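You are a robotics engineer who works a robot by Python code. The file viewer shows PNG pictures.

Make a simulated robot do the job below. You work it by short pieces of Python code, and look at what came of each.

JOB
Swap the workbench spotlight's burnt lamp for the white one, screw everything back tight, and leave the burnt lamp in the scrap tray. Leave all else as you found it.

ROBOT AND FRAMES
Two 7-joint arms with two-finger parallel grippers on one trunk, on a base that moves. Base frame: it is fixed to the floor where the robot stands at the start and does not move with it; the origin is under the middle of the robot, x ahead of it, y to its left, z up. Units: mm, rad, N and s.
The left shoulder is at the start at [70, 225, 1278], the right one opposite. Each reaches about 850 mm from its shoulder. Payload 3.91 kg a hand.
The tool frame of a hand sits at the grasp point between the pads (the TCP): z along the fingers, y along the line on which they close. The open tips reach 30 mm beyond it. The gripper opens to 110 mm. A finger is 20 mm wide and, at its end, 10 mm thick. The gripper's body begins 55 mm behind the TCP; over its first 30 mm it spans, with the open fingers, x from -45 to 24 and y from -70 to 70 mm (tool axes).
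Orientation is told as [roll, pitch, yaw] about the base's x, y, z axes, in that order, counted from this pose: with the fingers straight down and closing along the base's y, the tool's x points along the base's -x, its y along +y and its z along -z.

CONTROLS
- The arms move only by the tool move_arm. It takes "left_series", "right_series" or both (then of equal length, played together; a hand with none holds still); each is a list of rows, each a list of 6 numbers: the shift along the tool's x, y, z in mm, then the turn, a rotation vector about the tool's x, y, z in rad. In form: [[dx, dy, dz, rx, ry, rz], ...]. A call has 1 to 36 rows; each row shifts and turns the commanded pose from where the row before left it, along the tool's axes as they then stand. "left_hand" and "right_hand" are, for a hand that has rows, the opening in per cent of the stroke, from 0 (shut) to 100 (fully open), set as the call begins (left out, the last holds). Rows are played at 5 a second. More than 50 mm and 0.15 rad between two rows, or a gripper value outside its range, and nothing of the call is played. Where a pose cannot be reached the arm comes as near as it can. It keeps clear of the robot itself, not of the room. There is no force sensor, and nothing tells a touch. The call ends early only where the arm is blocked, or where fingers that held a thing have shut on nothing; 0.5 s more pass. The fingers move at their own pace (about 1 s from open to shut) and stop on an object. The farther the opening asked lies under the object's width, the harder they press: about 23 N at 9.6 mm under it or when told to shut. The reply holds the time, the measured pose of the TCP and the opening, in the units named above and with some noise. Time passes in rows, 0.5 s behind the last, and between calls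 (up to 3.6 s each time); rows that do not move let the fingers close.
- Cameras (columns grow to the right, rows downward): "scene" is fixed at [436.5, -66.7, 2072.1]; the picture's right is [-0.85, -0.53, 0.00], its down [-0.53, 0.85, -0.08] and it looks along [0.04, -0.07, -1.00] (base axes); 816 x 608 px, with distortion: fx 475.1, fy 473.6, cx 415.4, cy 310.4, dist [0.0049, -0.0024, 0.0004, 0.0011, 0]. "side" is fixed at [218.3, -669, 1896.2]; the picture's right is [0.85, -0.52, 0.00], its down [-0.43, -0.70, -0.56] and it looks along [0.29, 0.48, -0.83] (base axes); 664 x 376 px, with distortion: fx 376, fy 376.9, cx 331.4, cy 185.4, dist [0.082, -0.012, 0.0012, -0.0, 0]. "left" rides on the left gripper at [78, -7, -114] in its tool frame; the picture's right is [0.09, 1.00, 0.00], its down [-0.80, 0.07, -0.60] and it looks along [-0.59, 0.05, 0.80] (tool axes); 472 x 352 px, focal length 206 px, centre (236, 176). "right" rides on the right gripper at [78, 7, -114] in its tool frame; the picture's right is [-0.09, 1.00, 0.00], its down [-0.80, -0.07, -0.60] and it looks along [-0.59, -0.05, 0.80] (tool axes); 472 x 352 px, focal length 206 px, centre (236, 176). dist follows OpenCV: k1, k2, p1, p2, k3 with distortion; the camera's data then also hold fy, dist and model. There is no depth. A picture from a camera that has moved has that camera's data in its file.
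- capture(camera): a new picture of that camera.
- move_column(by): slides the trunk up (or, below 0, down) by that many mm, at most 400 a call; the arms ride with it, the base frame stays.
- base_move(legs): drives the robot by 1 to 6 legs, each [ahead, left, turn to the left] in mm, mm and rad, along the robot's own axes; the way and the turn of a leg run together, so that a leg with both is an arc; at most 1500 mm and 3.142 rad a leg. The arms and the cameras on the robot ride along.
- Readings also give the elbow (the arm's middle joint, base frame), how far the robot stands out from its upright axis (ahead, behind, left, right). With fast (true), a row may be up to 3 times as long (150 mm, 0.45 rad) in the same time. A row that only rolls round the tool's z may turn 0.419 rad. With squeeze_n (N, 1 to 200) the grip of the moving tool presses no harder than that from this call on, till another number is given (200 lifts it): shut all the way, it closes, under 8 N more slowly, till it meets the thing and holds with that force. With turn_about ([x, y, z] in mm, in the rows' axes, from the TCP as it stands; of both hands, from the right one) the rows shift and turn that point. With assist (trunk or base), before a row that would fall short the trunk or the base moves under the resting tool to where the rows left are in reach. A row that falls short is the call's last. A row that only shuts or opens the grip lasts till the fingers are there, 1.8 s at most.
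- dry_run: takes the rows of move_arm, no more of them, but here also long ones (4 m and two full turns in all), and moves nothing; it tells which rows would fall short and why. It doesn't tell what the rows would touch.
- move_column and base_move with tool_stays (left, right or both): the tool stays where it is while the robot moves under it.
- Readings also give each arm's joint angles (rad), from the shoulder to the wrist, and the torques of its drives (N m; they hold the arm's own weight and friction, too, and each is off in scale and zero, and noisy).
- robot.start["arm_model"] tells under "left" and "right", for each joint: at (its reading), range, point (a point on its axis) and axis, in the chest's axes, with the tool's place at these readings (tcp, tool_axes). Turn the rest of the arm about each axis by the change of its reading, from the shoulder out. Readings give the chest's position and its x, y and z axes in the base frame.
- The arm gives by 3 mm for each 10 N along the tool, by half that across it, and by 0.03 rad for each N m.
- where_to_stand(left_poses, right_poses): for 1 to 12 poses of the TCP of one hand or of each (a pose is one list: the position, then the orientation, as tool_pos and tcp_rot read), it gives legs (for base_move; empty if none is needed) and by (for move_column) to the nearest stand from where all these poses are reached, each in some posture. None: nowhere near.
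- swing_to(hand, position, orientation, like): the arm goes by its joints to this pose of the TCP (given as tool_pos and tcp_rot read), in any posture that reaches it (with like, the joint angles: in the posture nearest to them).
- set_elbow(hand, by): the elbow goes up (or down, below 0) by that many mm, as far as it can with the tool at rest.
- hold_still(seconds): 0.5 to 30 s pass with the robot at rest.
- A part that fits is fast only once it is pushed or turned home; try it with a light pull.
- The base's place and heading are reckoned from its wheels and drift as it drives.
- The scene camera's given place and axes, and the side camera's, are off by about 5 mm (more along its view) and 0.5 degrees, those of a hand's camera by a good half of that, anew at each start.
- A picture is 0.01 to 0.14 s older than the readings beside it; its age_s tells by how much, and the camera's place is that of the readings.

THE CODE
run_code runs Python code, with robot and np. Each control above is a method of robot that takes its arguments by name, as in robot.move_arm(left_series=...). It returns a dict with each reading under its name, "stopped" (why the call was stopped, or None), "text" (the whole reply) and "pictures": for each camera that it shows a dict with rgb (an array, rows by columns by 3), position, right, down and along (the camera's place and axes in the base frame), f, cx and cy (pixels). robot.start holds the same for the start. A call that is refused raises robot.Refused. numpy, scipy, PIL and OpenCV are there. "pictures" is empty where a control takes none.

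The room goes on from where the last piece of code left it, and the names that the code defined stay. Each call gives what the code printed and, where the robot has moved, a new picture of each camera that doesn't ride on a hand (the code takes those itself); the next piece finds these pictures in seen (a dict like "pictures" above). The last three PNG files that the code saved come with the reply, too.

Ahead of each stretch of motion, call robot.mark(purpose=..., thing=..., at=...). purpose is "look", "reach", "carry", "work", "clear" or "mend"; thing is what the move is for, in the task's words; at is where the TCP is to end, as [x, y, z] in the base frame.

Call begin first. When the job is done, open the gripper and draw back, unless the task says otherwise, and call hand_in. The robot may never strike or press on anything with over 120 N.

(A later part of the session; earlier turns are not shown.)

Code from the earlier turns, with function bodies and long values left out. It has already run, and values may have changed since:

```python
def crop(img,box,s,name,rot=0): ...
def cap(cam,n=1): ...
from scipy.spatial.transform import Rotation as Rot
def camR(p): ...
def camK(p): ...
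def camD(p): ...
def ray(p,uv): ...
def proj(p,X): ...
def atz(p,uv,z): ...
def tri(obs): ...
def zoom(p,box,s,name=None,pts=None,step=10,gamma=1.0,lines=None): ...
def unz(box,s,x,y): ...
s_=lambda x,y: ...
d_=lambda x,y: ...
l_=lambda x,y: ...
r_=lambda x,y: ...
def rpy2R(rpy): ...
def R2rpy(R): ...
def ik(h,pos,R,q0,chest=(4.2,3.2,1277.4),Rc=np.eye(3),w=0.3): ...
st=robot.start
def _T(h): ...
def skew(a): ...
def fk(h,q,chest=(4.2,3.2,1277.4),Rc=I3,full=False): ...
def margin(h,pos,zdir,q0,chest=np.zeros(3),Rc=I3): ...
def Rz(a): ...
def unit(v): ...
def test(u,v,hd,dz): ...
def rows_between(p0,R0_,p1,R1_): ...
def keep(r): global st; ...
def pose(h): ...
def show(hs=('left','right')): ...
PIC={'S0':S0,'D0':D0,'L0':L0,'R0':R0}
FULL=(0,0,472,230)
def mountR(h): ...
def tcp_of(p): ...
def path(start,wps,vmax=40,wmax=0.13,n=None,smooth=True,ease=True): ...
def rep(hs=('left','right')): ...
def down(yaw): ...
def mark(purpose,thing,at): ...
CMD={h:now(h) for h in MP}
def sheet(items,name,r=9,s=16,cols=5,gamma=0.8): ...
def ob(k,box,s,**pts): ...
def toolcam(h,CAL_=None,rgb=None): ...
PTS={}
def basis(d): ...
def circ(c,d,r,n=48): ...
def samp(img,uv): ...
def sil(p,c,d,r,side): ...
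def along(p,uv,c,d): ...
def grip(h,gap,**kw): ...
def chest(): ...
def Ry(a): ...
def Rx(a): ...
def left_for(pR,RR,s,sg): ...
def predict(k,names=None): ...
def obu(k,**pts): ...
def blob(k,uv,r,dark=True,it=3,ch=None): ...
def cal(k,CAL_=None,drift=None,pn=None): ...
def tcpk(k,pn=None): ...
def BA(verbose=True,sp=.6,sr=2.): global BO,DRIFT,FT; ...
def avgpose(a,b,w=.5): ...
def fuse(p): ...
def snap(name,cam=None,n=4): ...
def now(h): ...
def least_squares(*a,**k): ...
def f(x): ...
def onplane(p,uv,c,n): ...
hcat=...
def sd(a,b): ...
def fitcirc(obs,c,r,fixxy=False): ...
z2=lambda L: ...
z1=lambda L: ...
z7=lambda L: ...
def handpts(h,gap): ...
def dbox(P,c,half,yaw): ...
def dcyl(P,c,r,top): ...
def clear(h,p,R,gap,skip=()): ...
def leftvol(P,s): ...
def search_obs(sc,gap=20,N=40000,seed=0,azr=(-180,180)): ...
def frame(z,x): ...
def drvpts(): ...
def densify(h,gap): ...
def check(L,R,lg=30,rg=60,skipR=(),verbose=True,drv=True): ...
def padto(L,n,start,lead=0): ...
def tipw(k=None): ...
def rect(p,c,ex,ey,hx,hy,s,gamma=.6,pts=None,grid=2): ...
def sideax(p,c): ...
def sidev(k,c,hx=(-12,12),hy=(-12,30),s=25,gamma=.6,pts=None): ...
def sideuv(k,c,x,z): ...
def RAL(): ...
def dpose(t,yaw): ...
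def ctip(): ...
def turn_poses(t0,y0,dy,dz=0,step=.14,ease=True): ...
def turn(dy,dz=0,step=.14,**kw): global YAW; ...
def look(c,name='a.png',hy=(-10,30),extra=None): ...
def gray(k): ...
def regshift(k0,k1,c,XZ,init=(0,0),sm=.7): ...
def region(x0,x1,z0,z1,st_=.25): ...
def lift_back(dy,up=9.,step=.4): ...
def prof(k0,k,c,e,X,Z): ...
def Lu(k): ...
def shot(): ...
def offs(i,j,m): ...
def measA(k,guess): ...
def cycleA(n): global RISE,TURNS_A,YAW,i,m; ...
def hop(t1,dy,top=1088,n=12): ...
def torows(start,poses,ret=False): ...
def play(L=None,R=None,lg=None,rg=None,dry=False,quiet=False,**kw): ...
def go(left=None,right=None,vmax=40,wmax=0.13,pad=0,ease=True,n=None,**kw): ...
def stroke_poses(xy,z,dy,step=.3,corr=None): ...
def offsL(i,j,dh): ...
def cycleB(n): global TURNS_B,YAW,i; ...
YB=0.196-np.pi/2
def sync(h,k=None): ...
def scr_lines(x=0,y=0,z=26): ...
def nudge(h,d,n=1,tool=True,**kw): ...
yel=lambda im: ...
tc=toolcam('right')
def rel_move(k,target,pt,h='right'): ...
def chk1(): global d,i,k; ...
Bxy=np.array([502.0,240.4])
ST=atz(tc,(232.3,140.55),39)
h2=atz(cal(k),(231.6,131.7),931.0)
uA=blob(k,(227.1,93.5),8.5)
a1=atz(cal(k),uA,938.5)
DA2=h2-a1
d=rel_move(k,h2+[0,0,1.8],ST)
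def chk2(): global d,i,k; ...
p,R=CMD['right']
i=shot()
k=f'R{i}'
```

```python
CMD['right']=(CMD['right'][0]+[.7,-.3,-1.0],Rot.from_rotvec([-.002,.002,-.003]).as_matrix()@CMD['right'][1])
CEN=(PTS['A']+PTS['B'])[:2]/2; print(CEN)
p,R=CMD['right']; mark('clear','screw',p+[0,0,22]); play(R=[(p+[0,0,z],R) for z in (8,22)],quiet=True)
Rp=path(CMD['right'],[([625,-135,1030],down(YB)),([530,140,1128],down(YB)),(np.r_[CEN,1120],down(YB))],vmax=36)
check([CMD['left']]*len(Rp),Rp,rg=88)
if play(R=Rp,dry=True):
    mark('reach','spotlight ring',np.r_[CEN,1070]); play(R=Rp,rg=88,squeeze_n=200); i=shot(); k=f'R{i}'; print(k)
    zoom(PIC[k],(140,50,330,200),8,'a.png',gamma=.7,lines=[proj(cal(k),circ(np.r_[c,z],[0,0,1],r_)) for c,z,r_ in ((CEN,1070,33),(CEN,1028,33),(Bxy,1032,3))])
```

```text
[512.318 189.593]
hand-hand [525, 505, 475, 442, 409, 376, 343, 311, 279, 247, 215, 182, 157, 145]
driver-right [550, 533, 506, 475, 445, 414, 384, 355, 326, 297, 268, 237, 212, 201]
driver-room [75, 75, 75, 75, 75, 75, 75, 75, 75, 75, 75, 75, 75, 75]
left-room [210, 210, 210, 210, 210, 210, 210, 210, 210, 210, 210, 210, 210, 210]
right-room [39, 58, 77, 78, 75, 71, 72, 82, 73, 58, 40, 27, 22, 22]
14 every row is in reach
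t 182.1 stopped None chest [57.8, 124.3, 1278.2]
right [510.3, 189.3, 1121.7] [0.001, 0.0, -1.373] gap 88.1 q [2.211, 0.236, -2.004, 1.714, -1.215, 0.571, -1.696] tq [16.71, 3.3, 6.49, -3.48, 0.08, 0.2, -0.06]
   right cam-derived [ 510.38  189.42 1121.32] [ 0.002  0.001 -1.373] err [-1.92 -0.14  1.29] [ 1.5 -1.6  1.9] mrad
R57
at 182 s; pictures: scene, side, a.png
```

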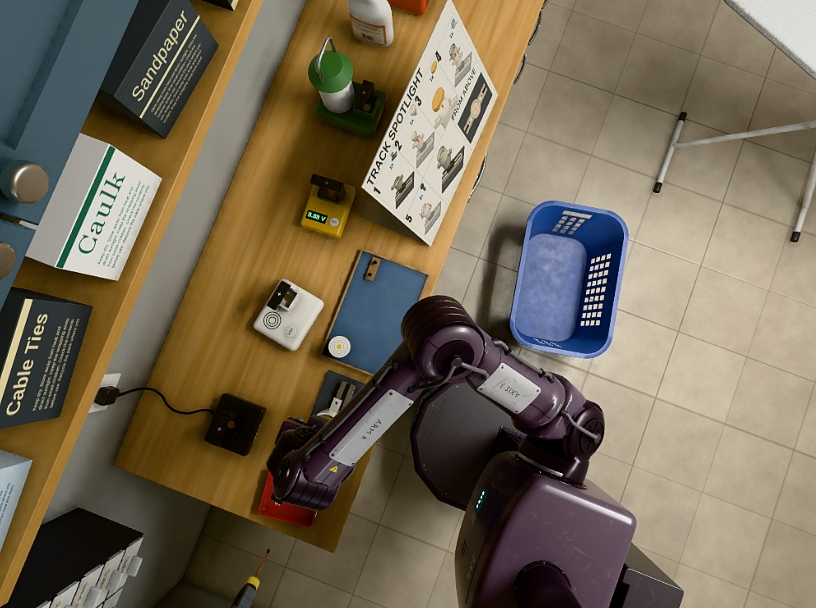

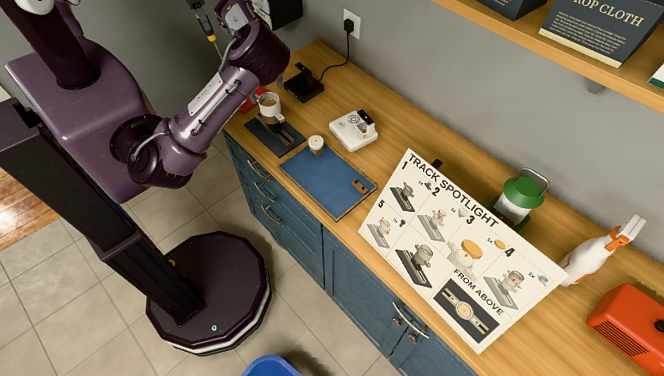

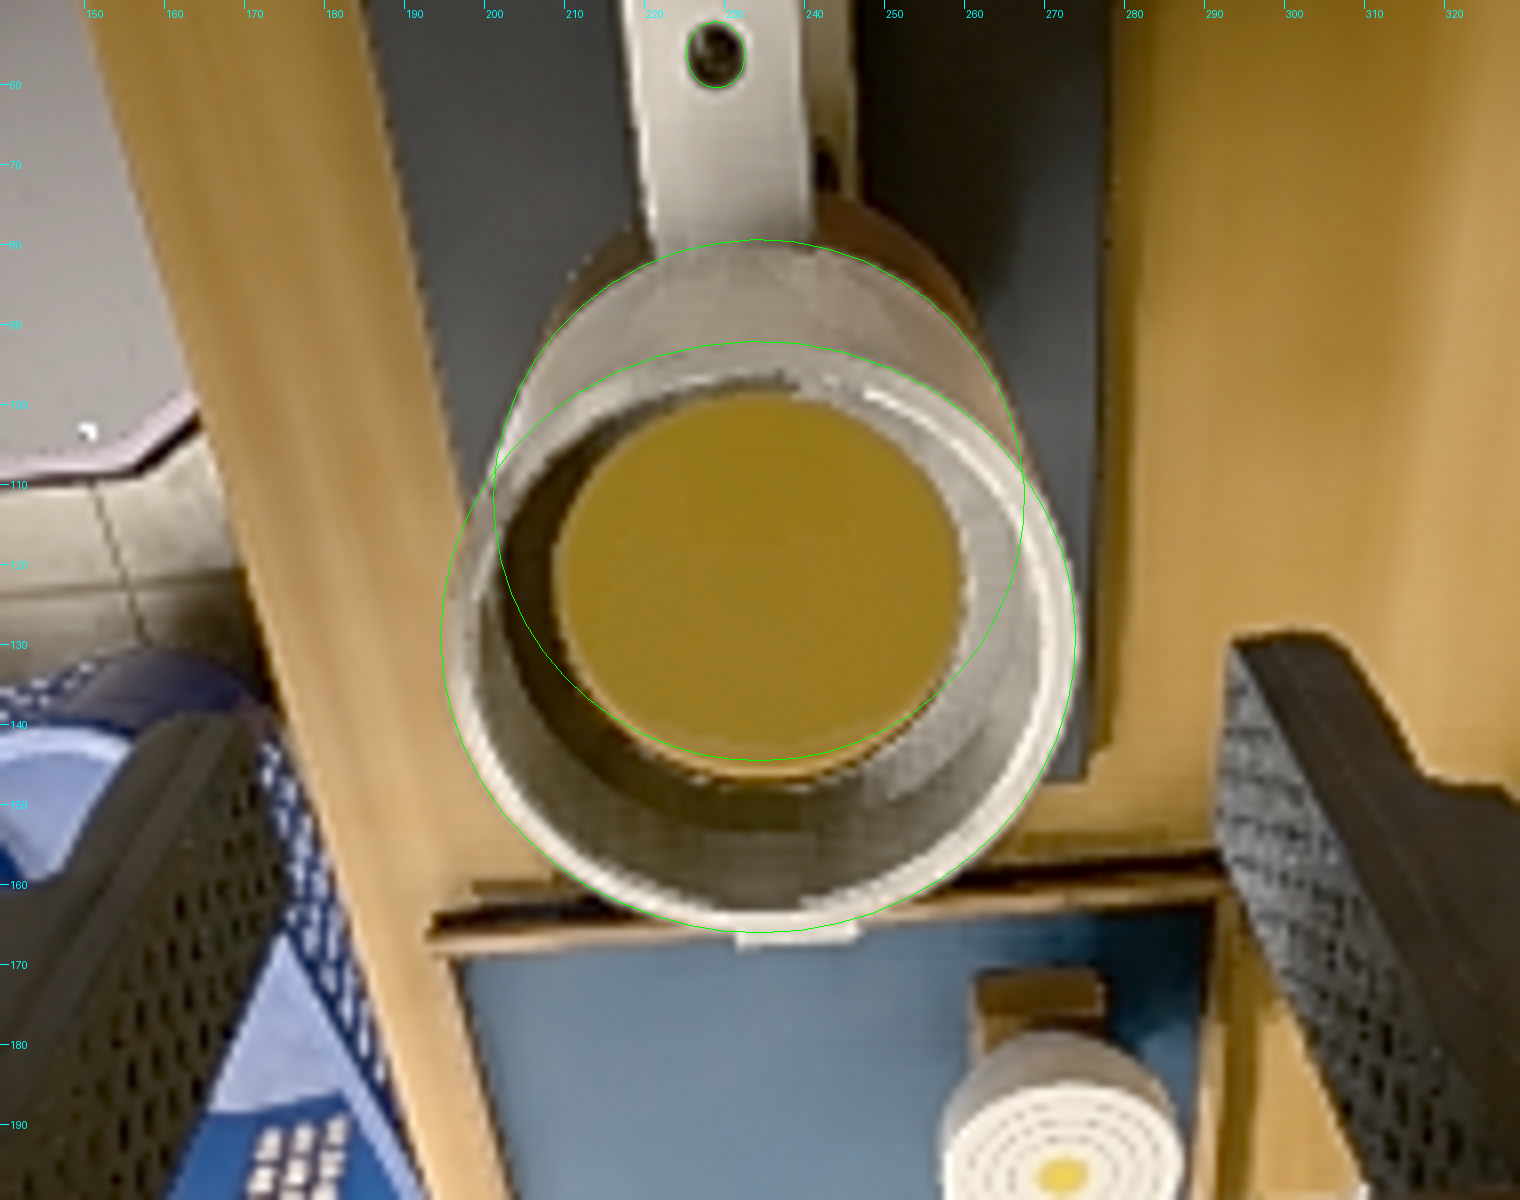

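```python
REF_HOVER=k
d=rel_move(k,np.r_[CEN+[.3,0],1050],[0,0,20]); print(d)
p,R=CMD['right']; play(R=[(p+d*[a,a,b],R) for a,b in ((.5,.15),(.9,.5),(1,.85),(1,1))],rg=80)
i=shot(); k=f'R{i}'; REF_OPEN=k; print(k)
def ring_lines(x=0,y=0,z=0): return [proj(tc,circ([x,y,z+dz],[0,0,1],r_)) for dz,r_ in ((0,33),(42,33))]+[proj(tc,circ([x+51.7,y,z+38],[0,0,1],3))]
zoom(PIC[k],(140,30,330,215),7,'a.png',gamma=.7,lines=ring_lines())
```

```text
[  2.203   0.146 -51.321]
t 183.4 stopped None chest [57.7, 124.4, 1278.2]
right [512.1, 190.5, 1069.6] [0.001, -0.002, -1.372] gap 80.4 q [2.114, 0.225, -2.046, 1.721, -1.152, 0.466, -1.676] tq [16.97, 2.33, 6.75, -3.74, 0.13, 0.24, -0.05]
   right cam-derived [ 512.41  190.19 1069.52] [ 0.002 -0.001 -1.371] err [-2.11  0.51  0.79] [-0.7 -1.8  3.4] mrad
R58
at 183 s; pictures: scene, side, a.png
```

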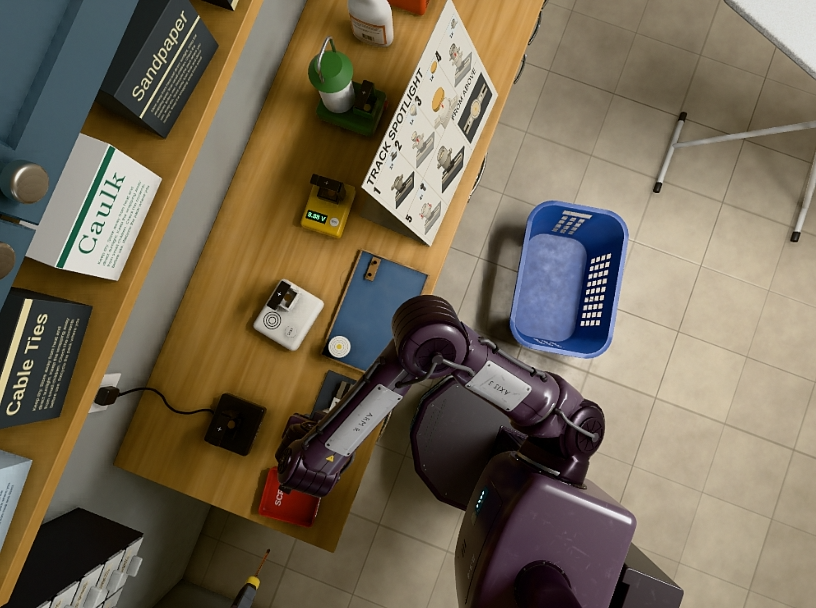

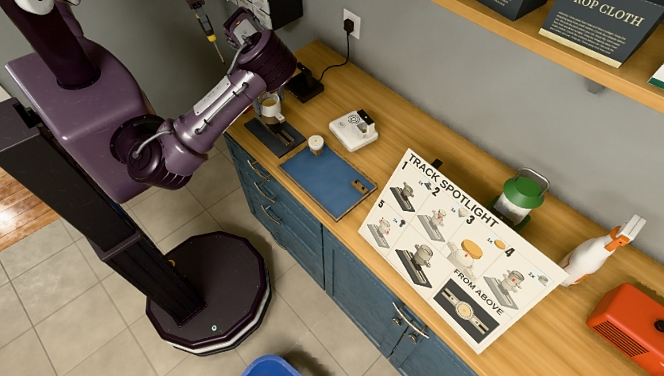

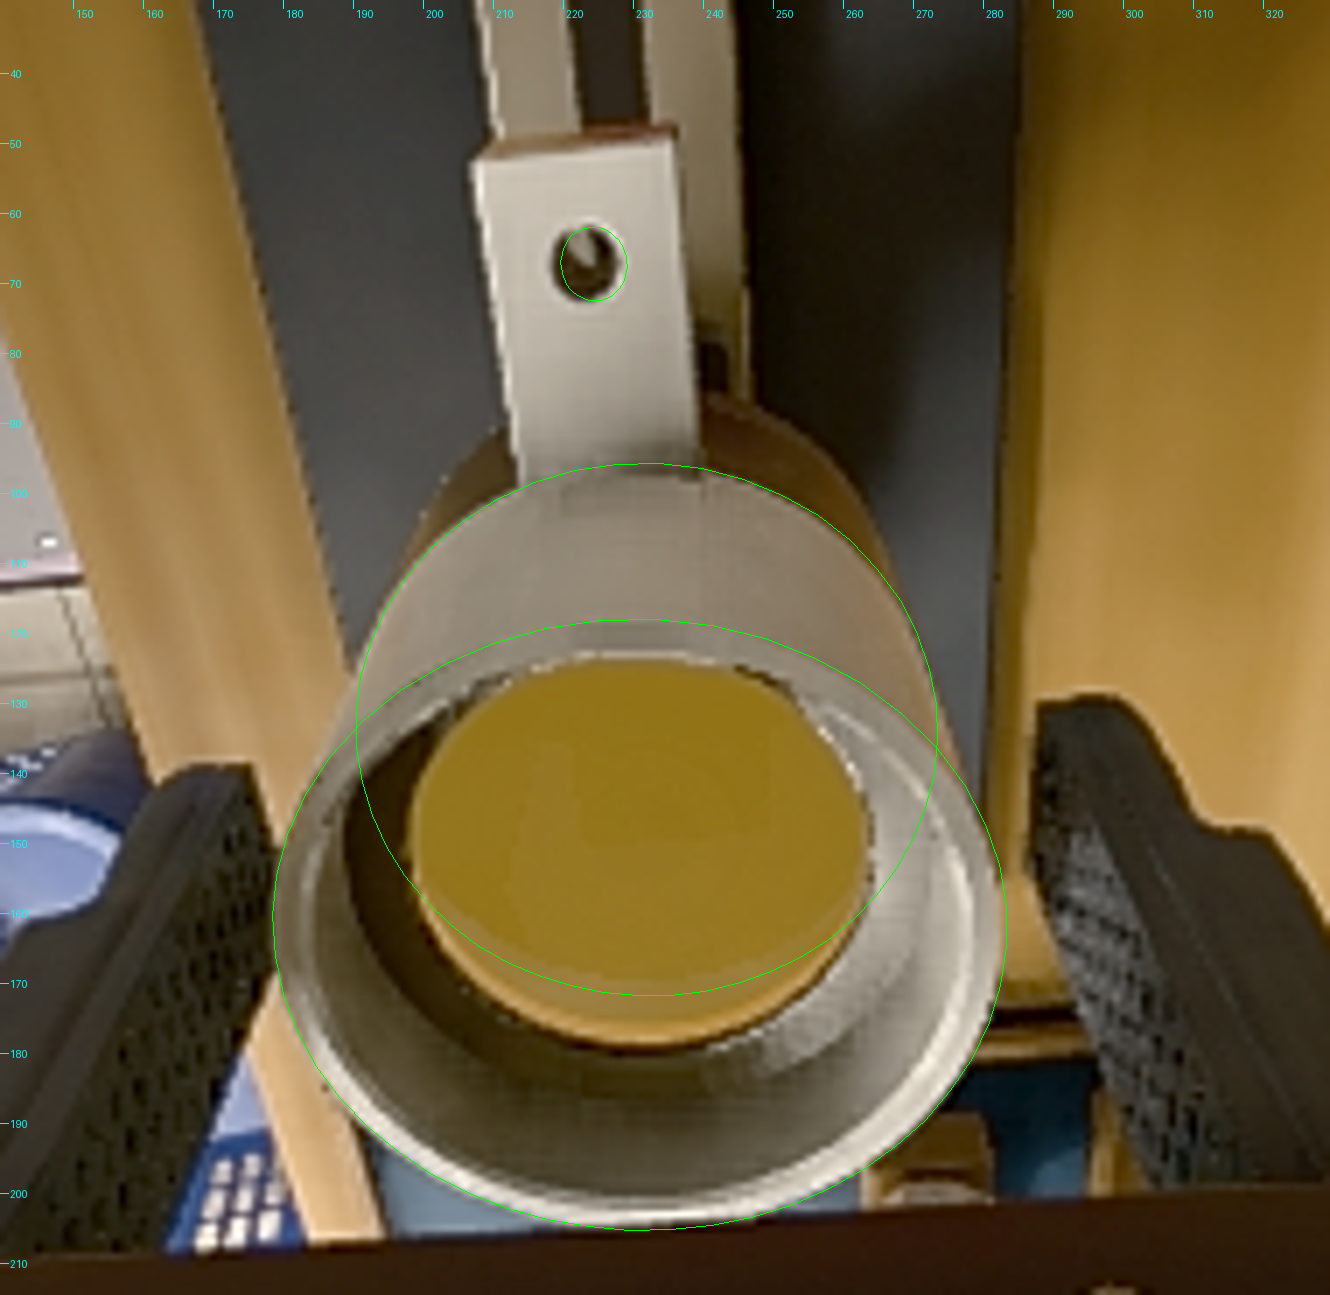

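```python
grip('right',0); i=shot(); GRIP_R=f'R{i}'; GR_CMD=CMD['right']
p,R=CMD['right']; mark('carry','spotlight ring',[548,-129,965])
play(R=[(p+[0,0,z],R) for z in (2,5)]); i=shot(); k=f'R{i}'
hcat([zoom(PIC[j],(160,30,310,215),6,gamma=.7,lines=ring_lines()) for j in (GRIP_R,k)],'a.png')
hcat([zoom(PIC[f'L{j}'],(0,60,130,170),7,gamma=.8) for j in (i-1,i)],'b.png')
```

```text
t 184.7 stopped None chest [57.7, 124.5, 1278.2]
right [512.4, 190.5, 1070.0] [0.001, -0.002, -1.372] gap 63.7 q [2.114, 0.223, -2.046, 1.717, -1.154, 0.468, -1.677] tq [16.89, 1.88, 6.14, -3.36, -0.19, 0.33, -0.09]
   right cam-derived [ 512.73  190.16 1069.92] [ 0.001 -0.002 -1.371] err [-1.79  0.49  1.18] [-1.4 -1.5  3.5] mrad
t 185.5 stopped None chest [57.7, 124.3, 1278.2]
right [512.6, 189.3, 1075.0] [-0.002, -0.004, -1.372] gap 63.7 q [2.121, 0.223, -2.042, 1.716, -1.162, 0.48, -1.681] tq [17.72, 3.48, 7.19, -3.96, 0.01, 0.33, 0.0]
   right cam-derived [ 512.75  189.42 1074.37] [-0.001 -0.004 -1.372] err [-1.78 -0.26  0.64] [-3.4  0.8  3.2] mrad
at 186 s; pictures: scene, side, a.png, b.png
```

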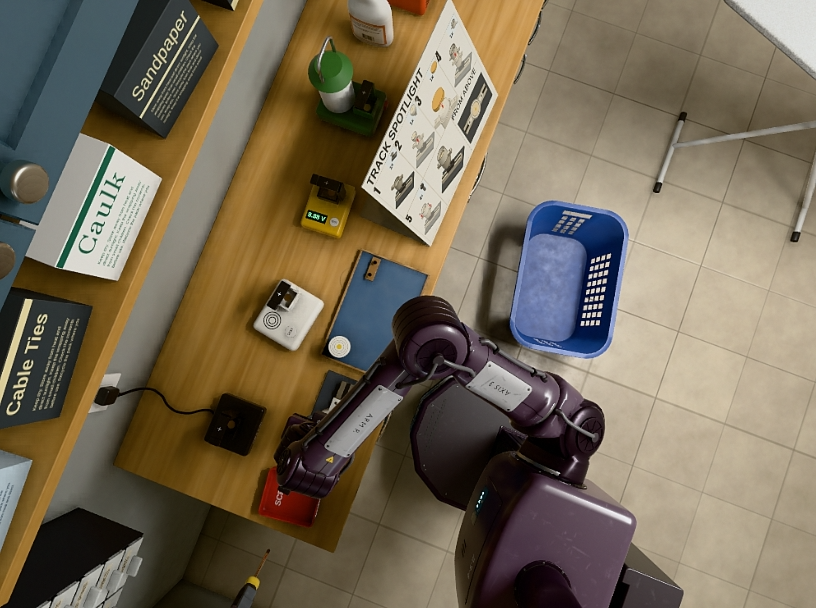

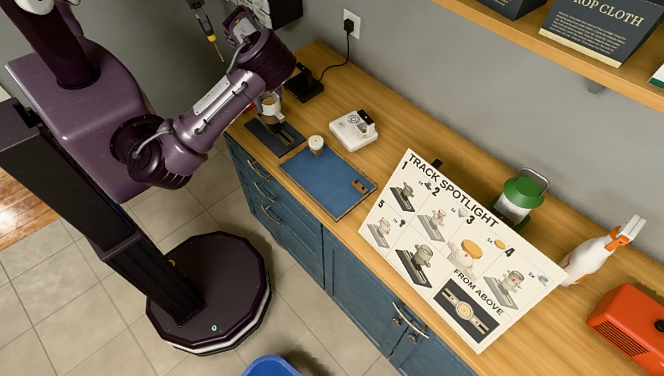

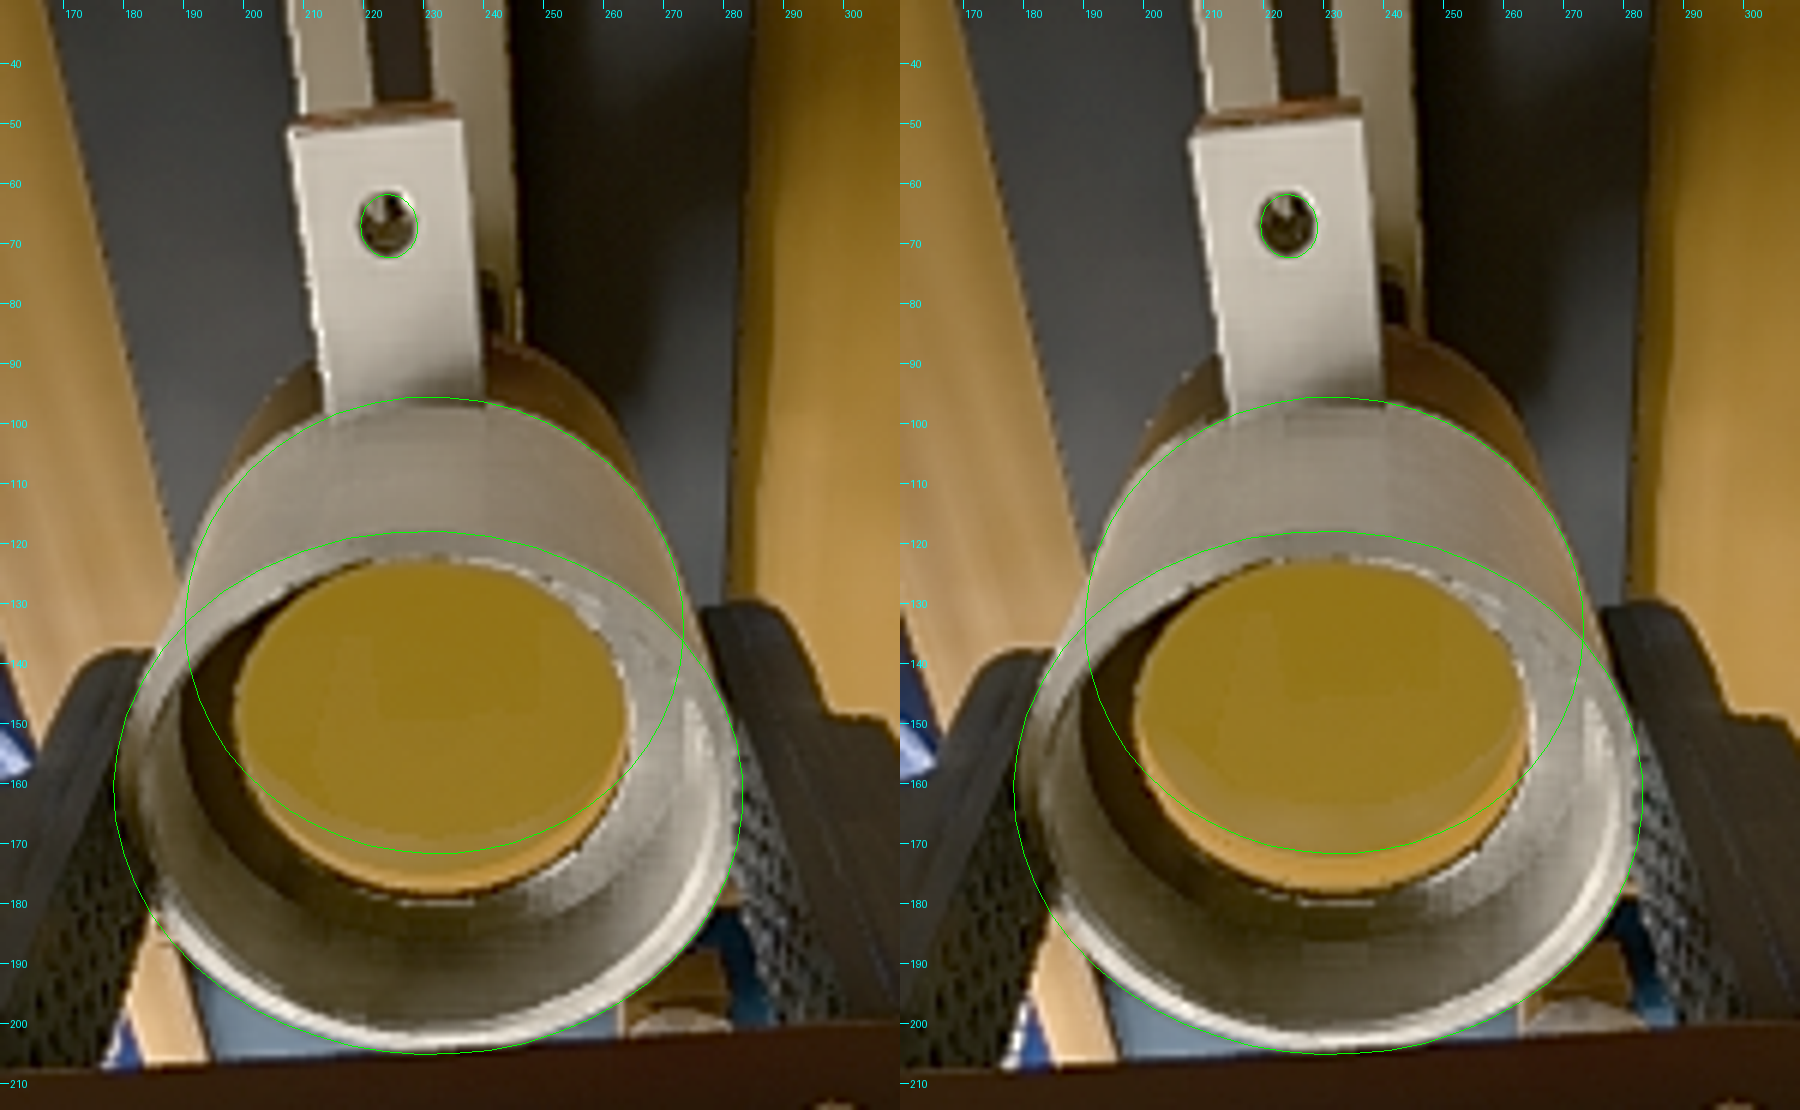

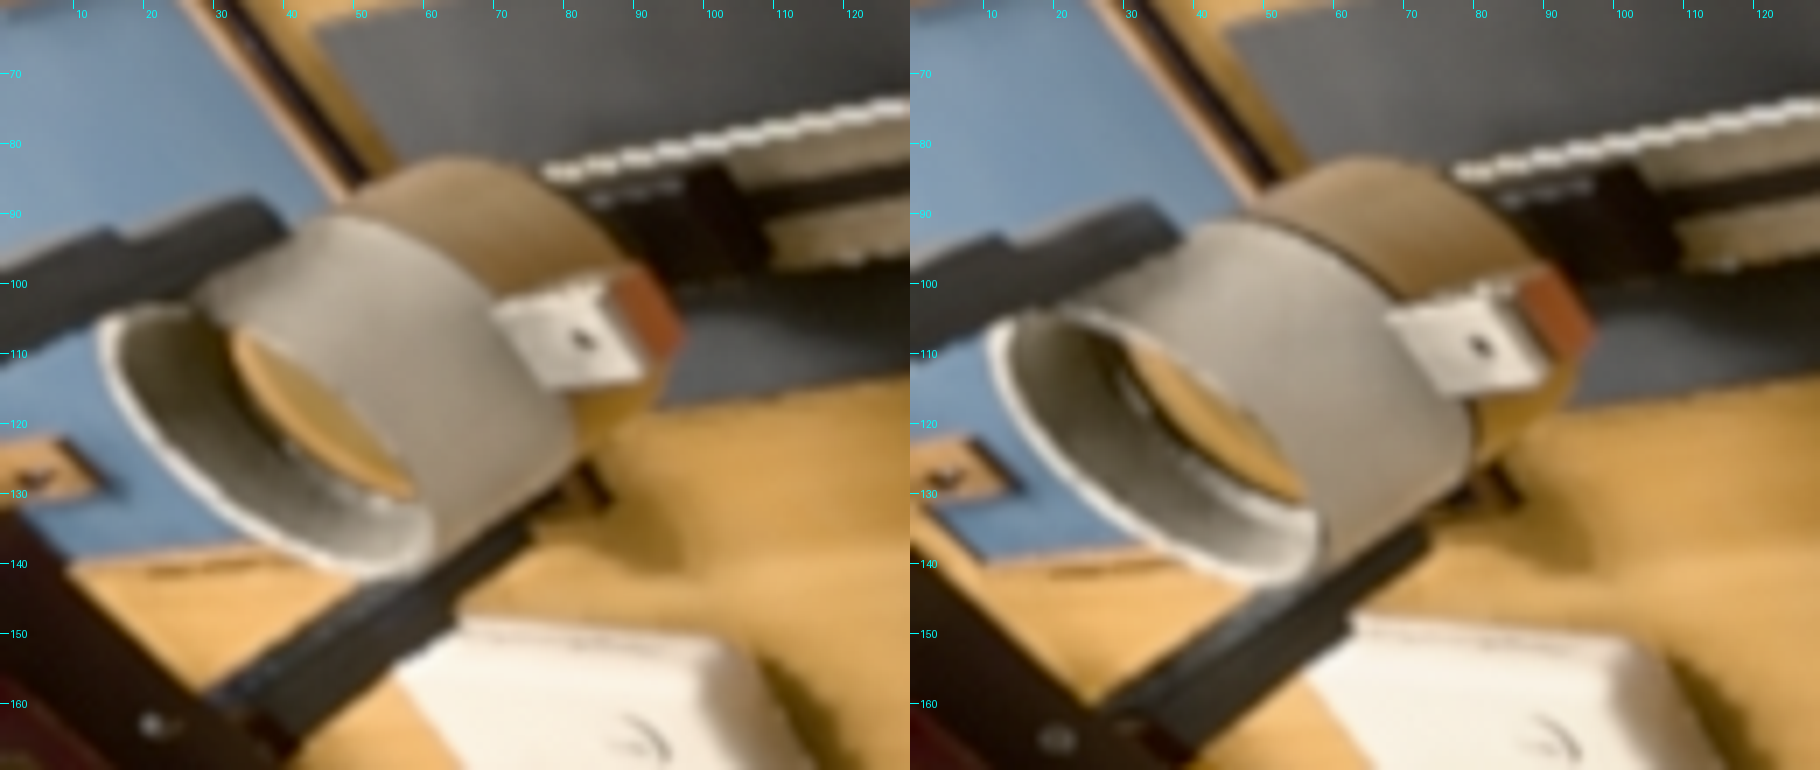

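```python
p,R=CMD['right']; play(R=[(p+[0,0,z],R) for z in (4,11,19,28,37)]); i=shot(); k=f'R{i}'; REF_UP=k; UP_CMD=CMD['right']; snap(f'D{i}')
zoom(PIC[k],(160,20,310,215),6,'a.png',gamma=.7)
hcat([zoom(PIC[f'L{i}'],(0,60,130,170),7,gamma=.8),zoom(PIC[f'D{i}'],(235,65,305,142),10,gamma=.7)],'b.png')
```

```text
t 186.9 stopped None chest [57.7, 124.3, 1278.2]
right [511.7, 188.5, 1112.5] [0.0, -0.004, -1.372] gap 63.7 q [2.189, 0.232, -2.005, 1.707, -1.216, 0.553, -1.702] tq [16.93, 2.22, 6.94, -4.08, -0.07, 0.24, 0.02]
   right cam-derived [ 511.95  188.79 1112.67] [-0.    -0.004 -1.372] err [-2.57 -0.9   1.94] [-3.9 -0.3  3.2] mrad
at 187 s; pictures: scene, side, a.png, b.png
```

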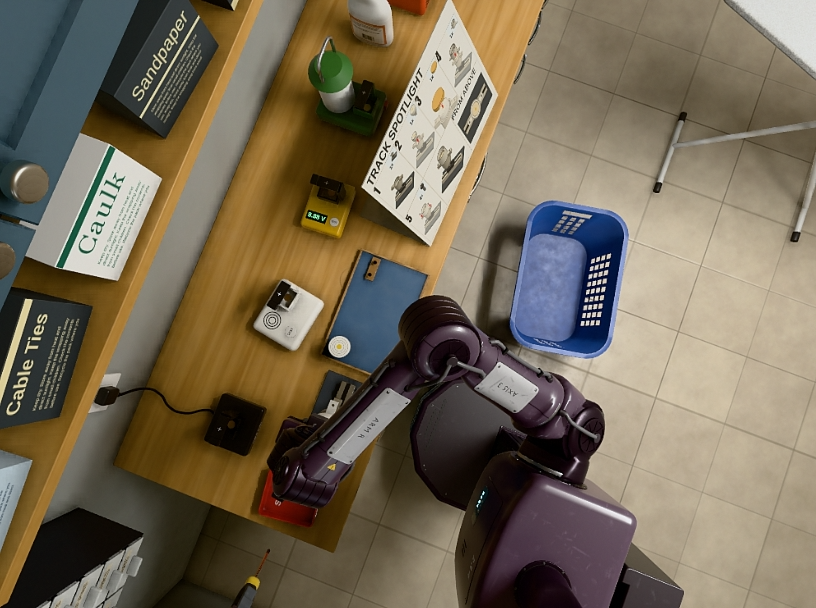

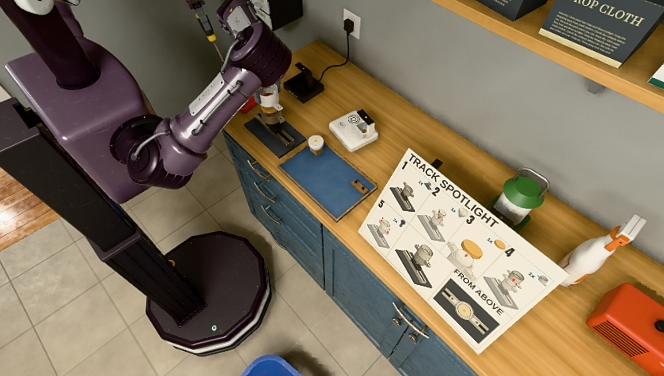

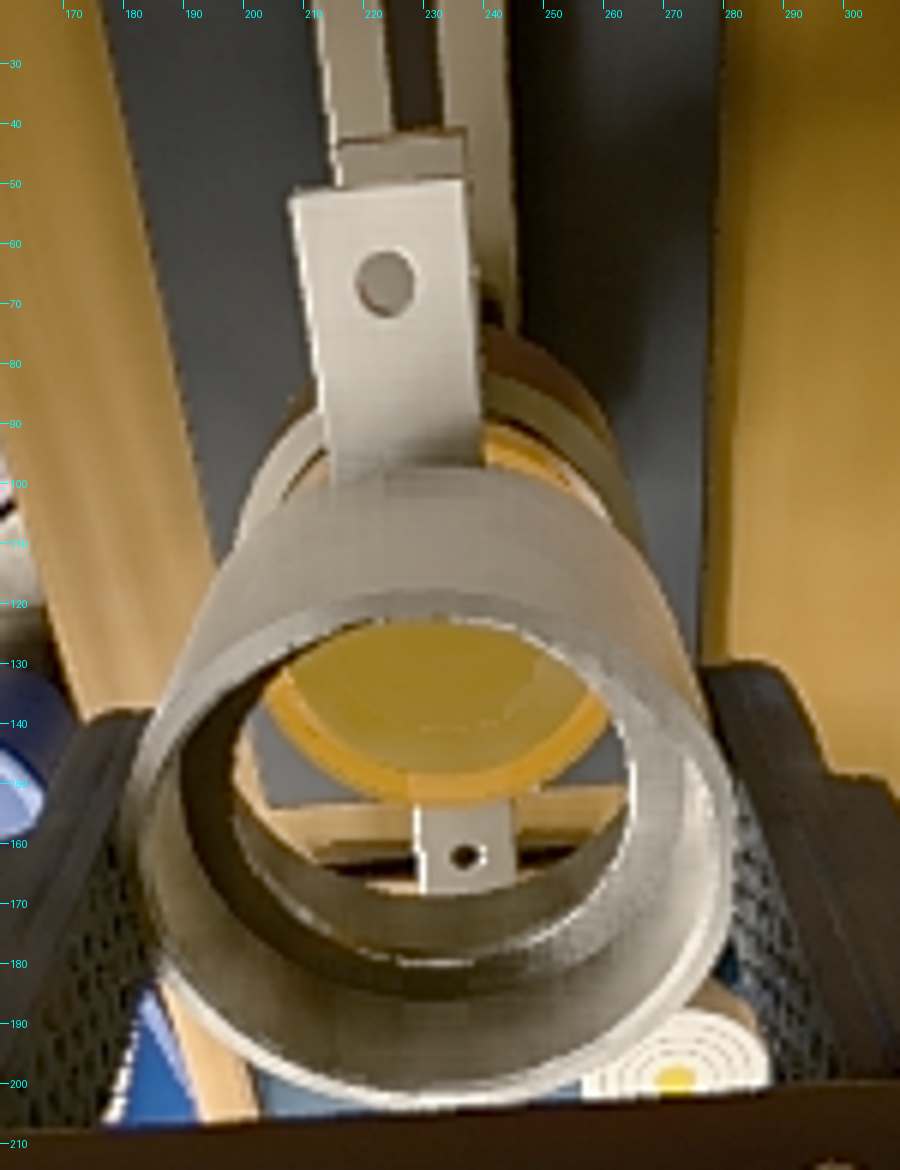

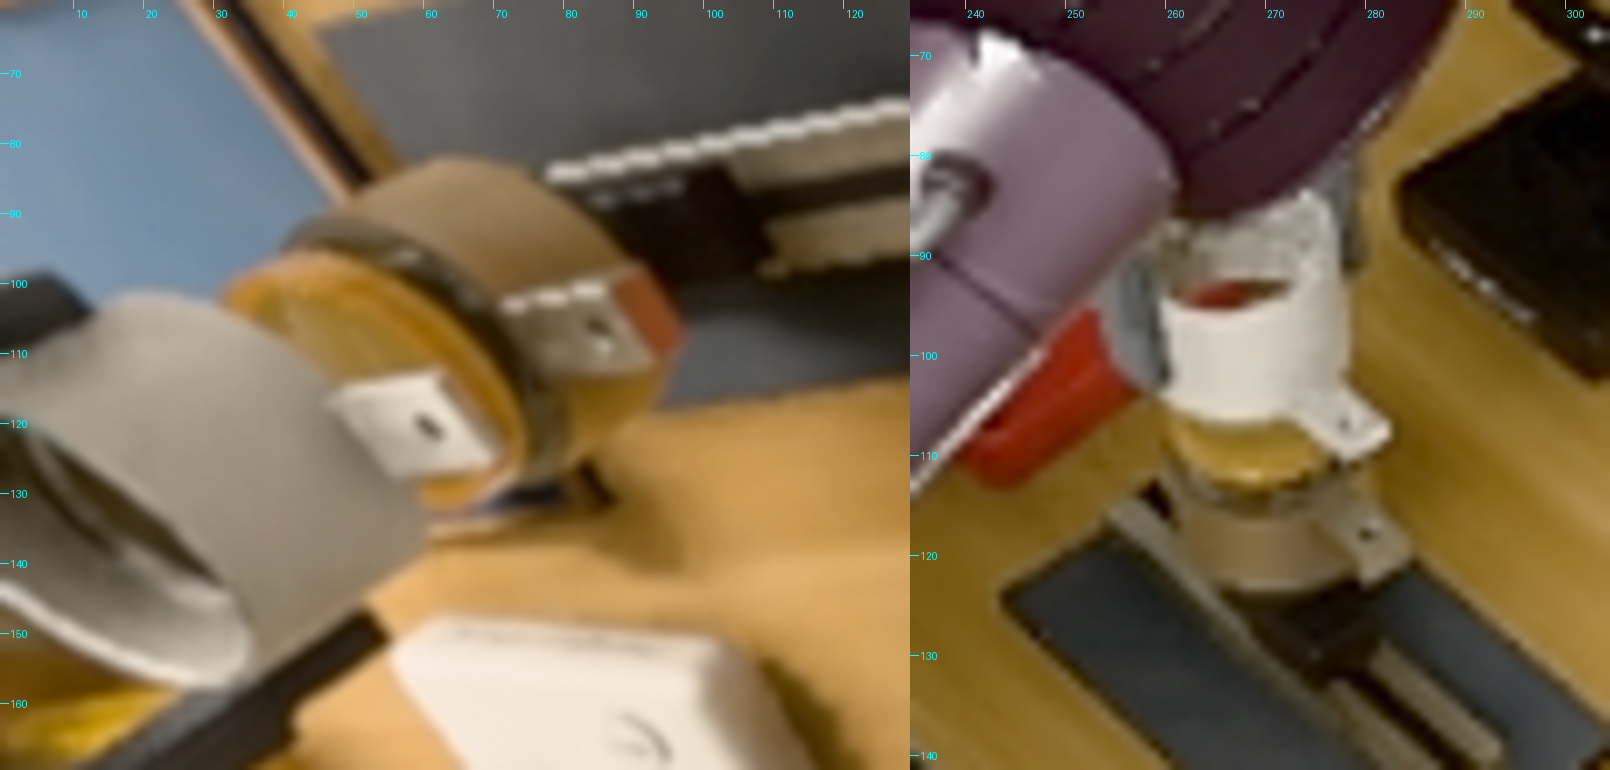

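```python
OFF=np.array([-1.0,0,.9]); CMD['right']=(CMD['right'][0]+OFF,CMD['right'][1])
RINGP=np.array([548.,-130]); p,R=CMD['right']
Rp=path(CMD['right'],[([528,85,1114],R),(np.r_[RINGP+[-3,15],1010],R),(np.r_[RINGP,985],R),(np.r_[RINGP,969],R)],vmax=32)
Rp+=[(np.r_[RINGP,966],R)]
check([CMD['left']]*len(Rp),Rp,rg=64,skipR=('spot',))
if play(R=Rp,dry=True):
    play(R=Rp); i=shot(); k=f'R{i}'; print(k); zoom(PIC[k],FULL,3,'a.png',step=20)
```

```text
hand-hand [155, 178, 209, 240, 268, 295, 323, 352, 381, 410, 439, 465, 479, 482, 483]
driver-right [209, 232, 262, 292, 318, 341, 365, 389, 414, 440, 466, 489, 497, 497, 496]
driver-room [75, 75, 75, 75, 75, 75, 75, 75, 75, 75, 75, 75, 75, 75, 75]
left-room [210, 210, 210, 210, 210, 210, 210, 210, 210, 210, 210, 210, 210, 210, 210]
right-room [52, 52, 52, 56, 67, 83, 69, 56, 57, 71, 62, 43, 23, 12, 9]
15 every row is in reach
t 190.8 stopped None chest [57.1, 122.1, 1275.4]
right [547.7, -132.2, 966.2] [0.002, -0.003, -1.374] gap 63.7 q [2.009, 1.134, -2.272, 1.876, -1.23, 0.079, -2.452] tq [12.81, -3.6, 7.52, 0.0, 0.14, 0.38, -0.03]
   right cam-derived [ 547.52 -131.8   964.98] [ 0.002 -0.002 -1.373] err [-0.43 -1.83 -1.04] [-1.4 -1.8  1.4] mrad
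R62
at 191 s; pictures: scene, side, a.png
```

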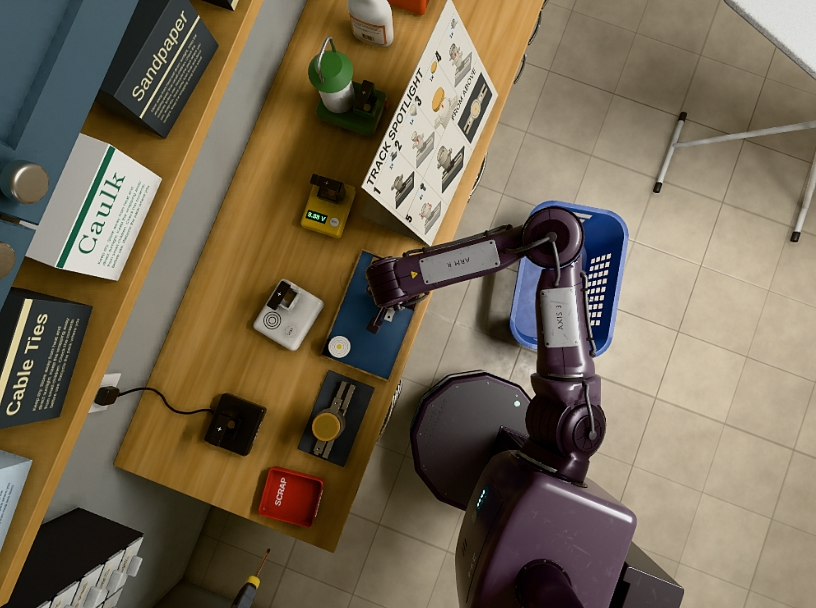

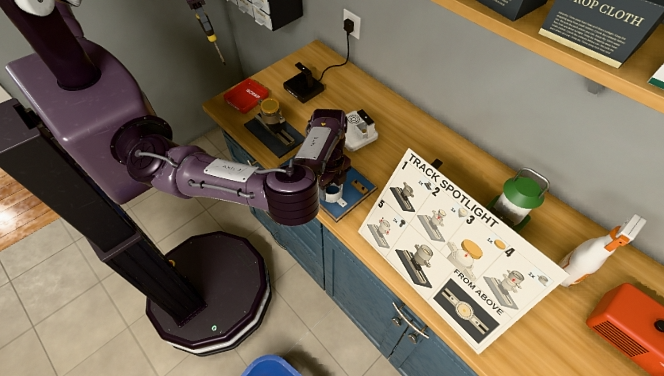

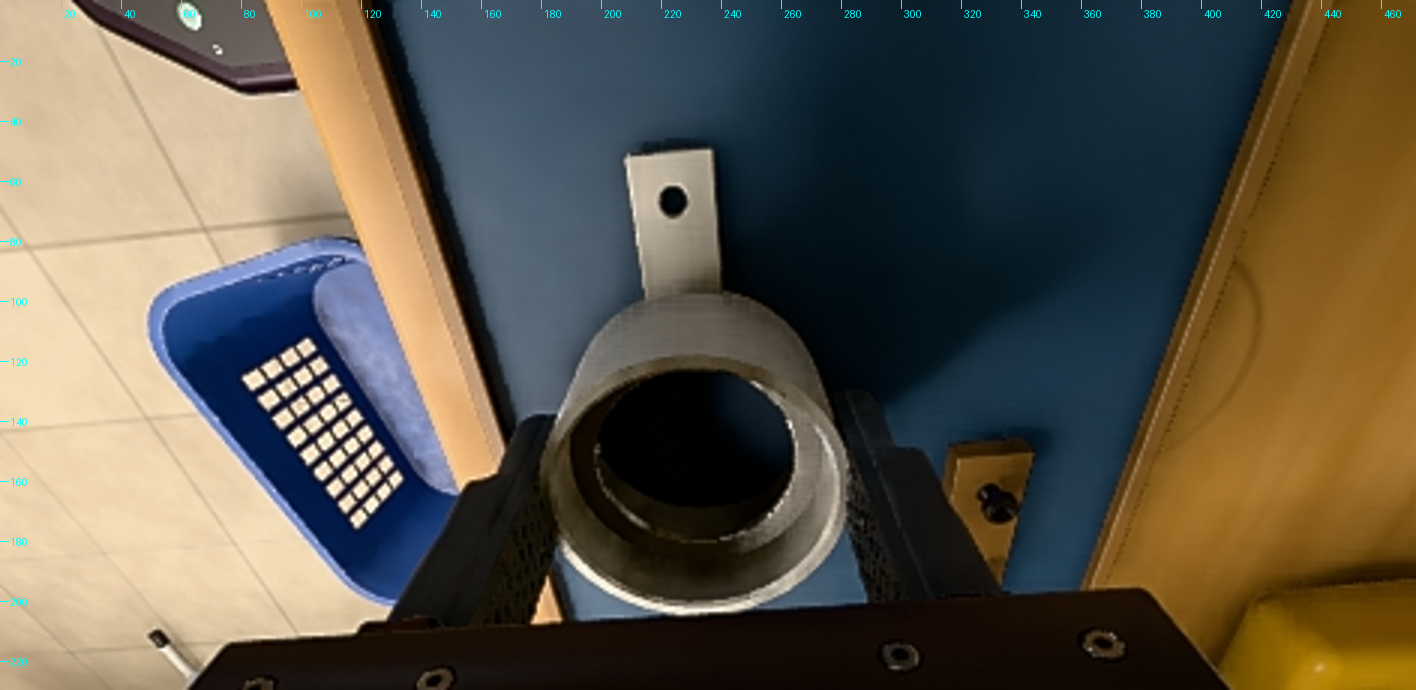

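```python
def force(h,s0,s1):
    C,RC=chest(); p,R,P,A=fk(h,np.array(s1[h+'_joint angles']),C,RC,True); J=np.cross(A,(p-P)/1000)
    dt=np.array(s1[h+'_joint torques'])-np.array(s0[h+'_joint torques']); w=1/np.array([.6,.6,.5,.5,.12,.12,.05])
    return -np.linalg.lstsq(J*w[:,None],dt*w,rcond=None)[0]
s0=st; nudge('right',[0,0,-2.5],n=2,tool=False); print('force on hand',force('right',s0,st)); i=shot(); k=f'R{i}'
hcat([zoom(PIC[f'R{j}'],(190,35,360,205),5,gamma=.6) for j in (i-1,i)],'a.png')
```

```text
t 191.3 stopped None chest [56.9, 122.2, 1275.5]
right [547.4, -129.9, 964.7] [0.002, -0.003, -1.374] gap 63.7 q [2.007, 1.133, -2.271, 1.876, -1.229, 0.079, -2.45] tq [11.32, -4.05, 7.03, -0.41, 0.44, 0.6, -0.1]
   right cam-derived [ 547.6  -130.19  964.67] [ 0.002 -0.002 -1.373] err [-0.34 -0.22  1.14] [-1.7 -2.3  1.7] mrad
force on hand [-0.159 -1.392  3.597]
at 191 s; pictures: scene, side, a.png
```

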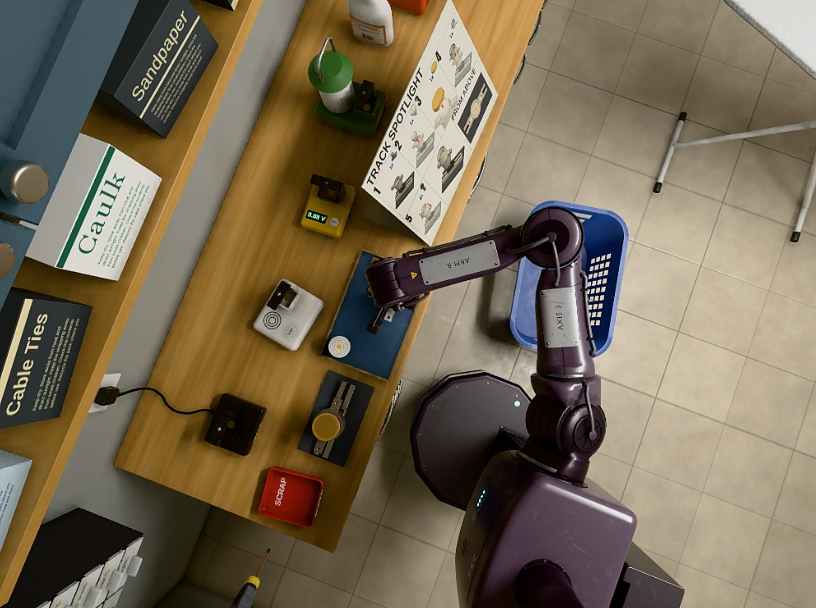

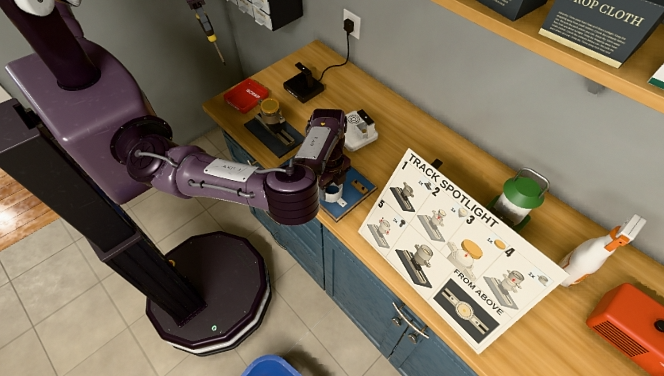

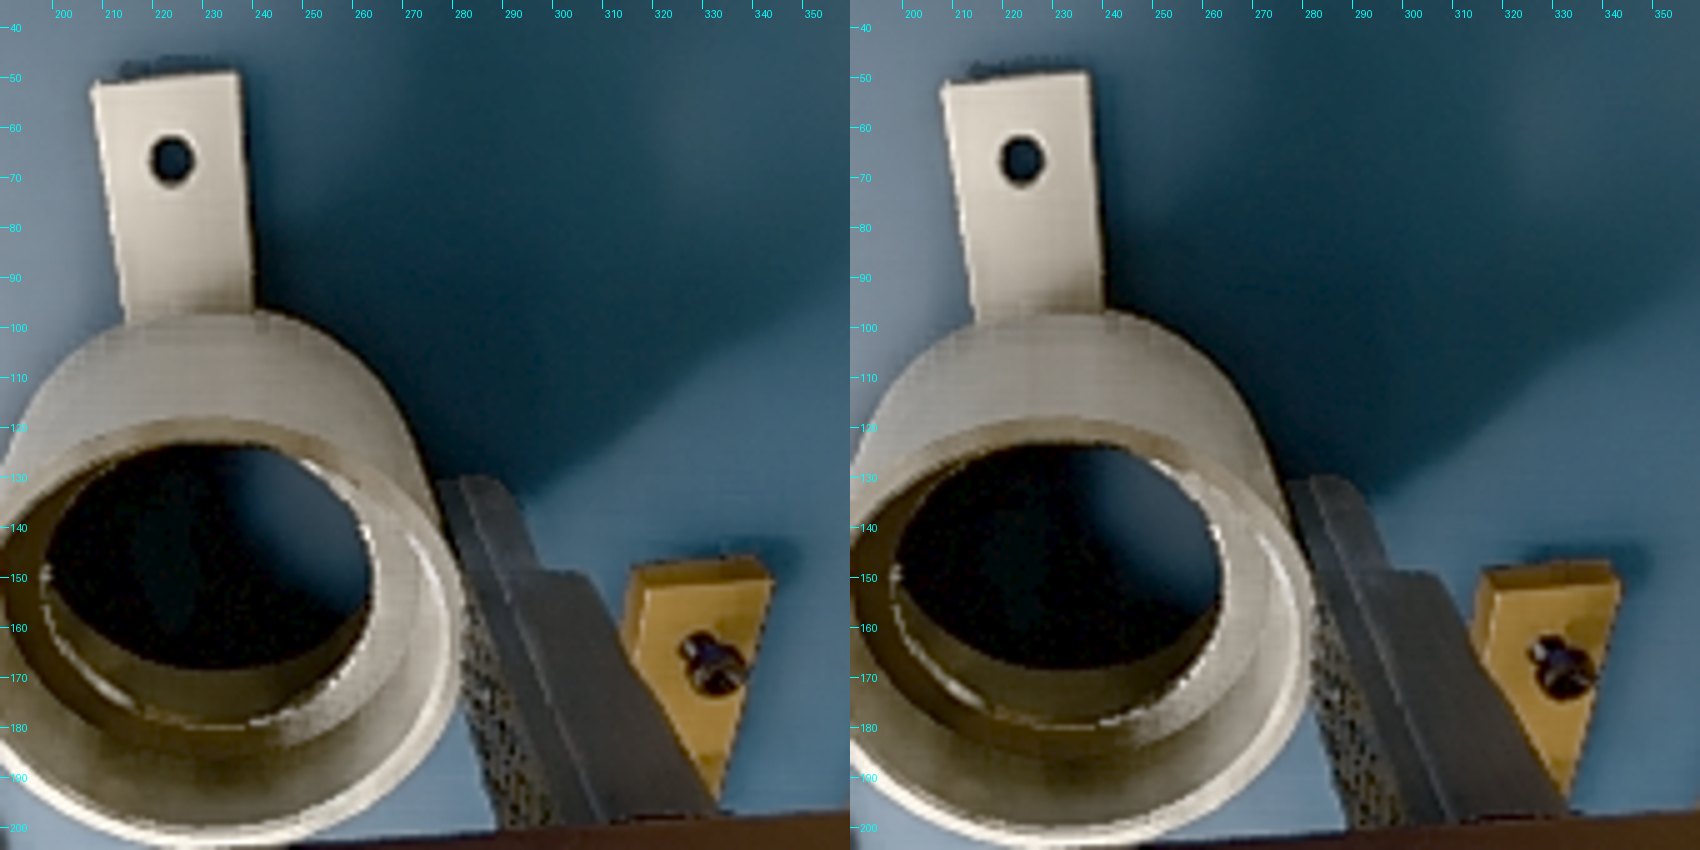

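```python
PUT_R=k; PUT_R_CMD=CMD['right']; mark('clear','spotlight ring',CMD['right'][0]+[0,0,50]); grip('right',80); i=shot(); REL_R=f'R{i}'; snap('S63');snap('D63')
p,R=CMD['right']
Rp=path(CMD['right'],[(p+[0,0,48],R),([525,85,1100],R),(np.r_[CEN,1098],R)],vmax=34)
if play(R=Rp,dry=True):
    mark('reach','amber lens',np.r_[CEN,1071]); play(R=Rp); i=shot(); k=f'R{i}'; print(k)
    zoom(PIC[k],(160,30,310,200),8,'a.png',gamma=.7,lines=[proj(cal(k),circ(np.r_[c,z],[0,0,1],r_)) for c,z,r_ in ((CEN,1028,33),)])
    hcat([zoom(PIC[f'L{i-1}'],(15,70,110,145),11,gamma=.7),zoom(PIC['D63'],(245,88,295,133),18,gamma=.7)],'b.png')
```

```text
t 192.1 stopped None chest [57.5, 122.2, 1275.3]
right [548.0, -130.8, 963.4] [0.0, -0.001, -1.37] gap 80.0 q [2.002, 1.131, -2.272, 1.876, -1.225, 0.077, -2.449] tq [14.16, -2.94, 7.76, -0.37, 0.03, 0.16, -0.02]
   right cam-derived [ 547.61 -130.83  963.38] [-0.001 -0.002 -1.371] err [-0.34 -0.87 -0.14] [-1.3  0.3  3.4] mrad
14 every row is in reach
t 196.0 stopped None chest [57.2, 124.1, 1277.2]
right [513.1, 190.9, 1097.4] [0.002, -0.002, -1.37] gap 80.0 q [2.145, 0.232, -2.0, 1.703, -1.216, 0.51, -1.703] tq [17.49, 3.41, 7.15, -3.25, 0.06, 0.21, 0.01]
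   right cam-derived [ 512.39  190.63 1097.23] [ 0.001 -0.002 -1.372] err [ 0.07  1.08 -0.81] [-1.4 -1.7  3.2] mrad
R65
at 196 s; pictures: scene, side, a.png, b.png
```

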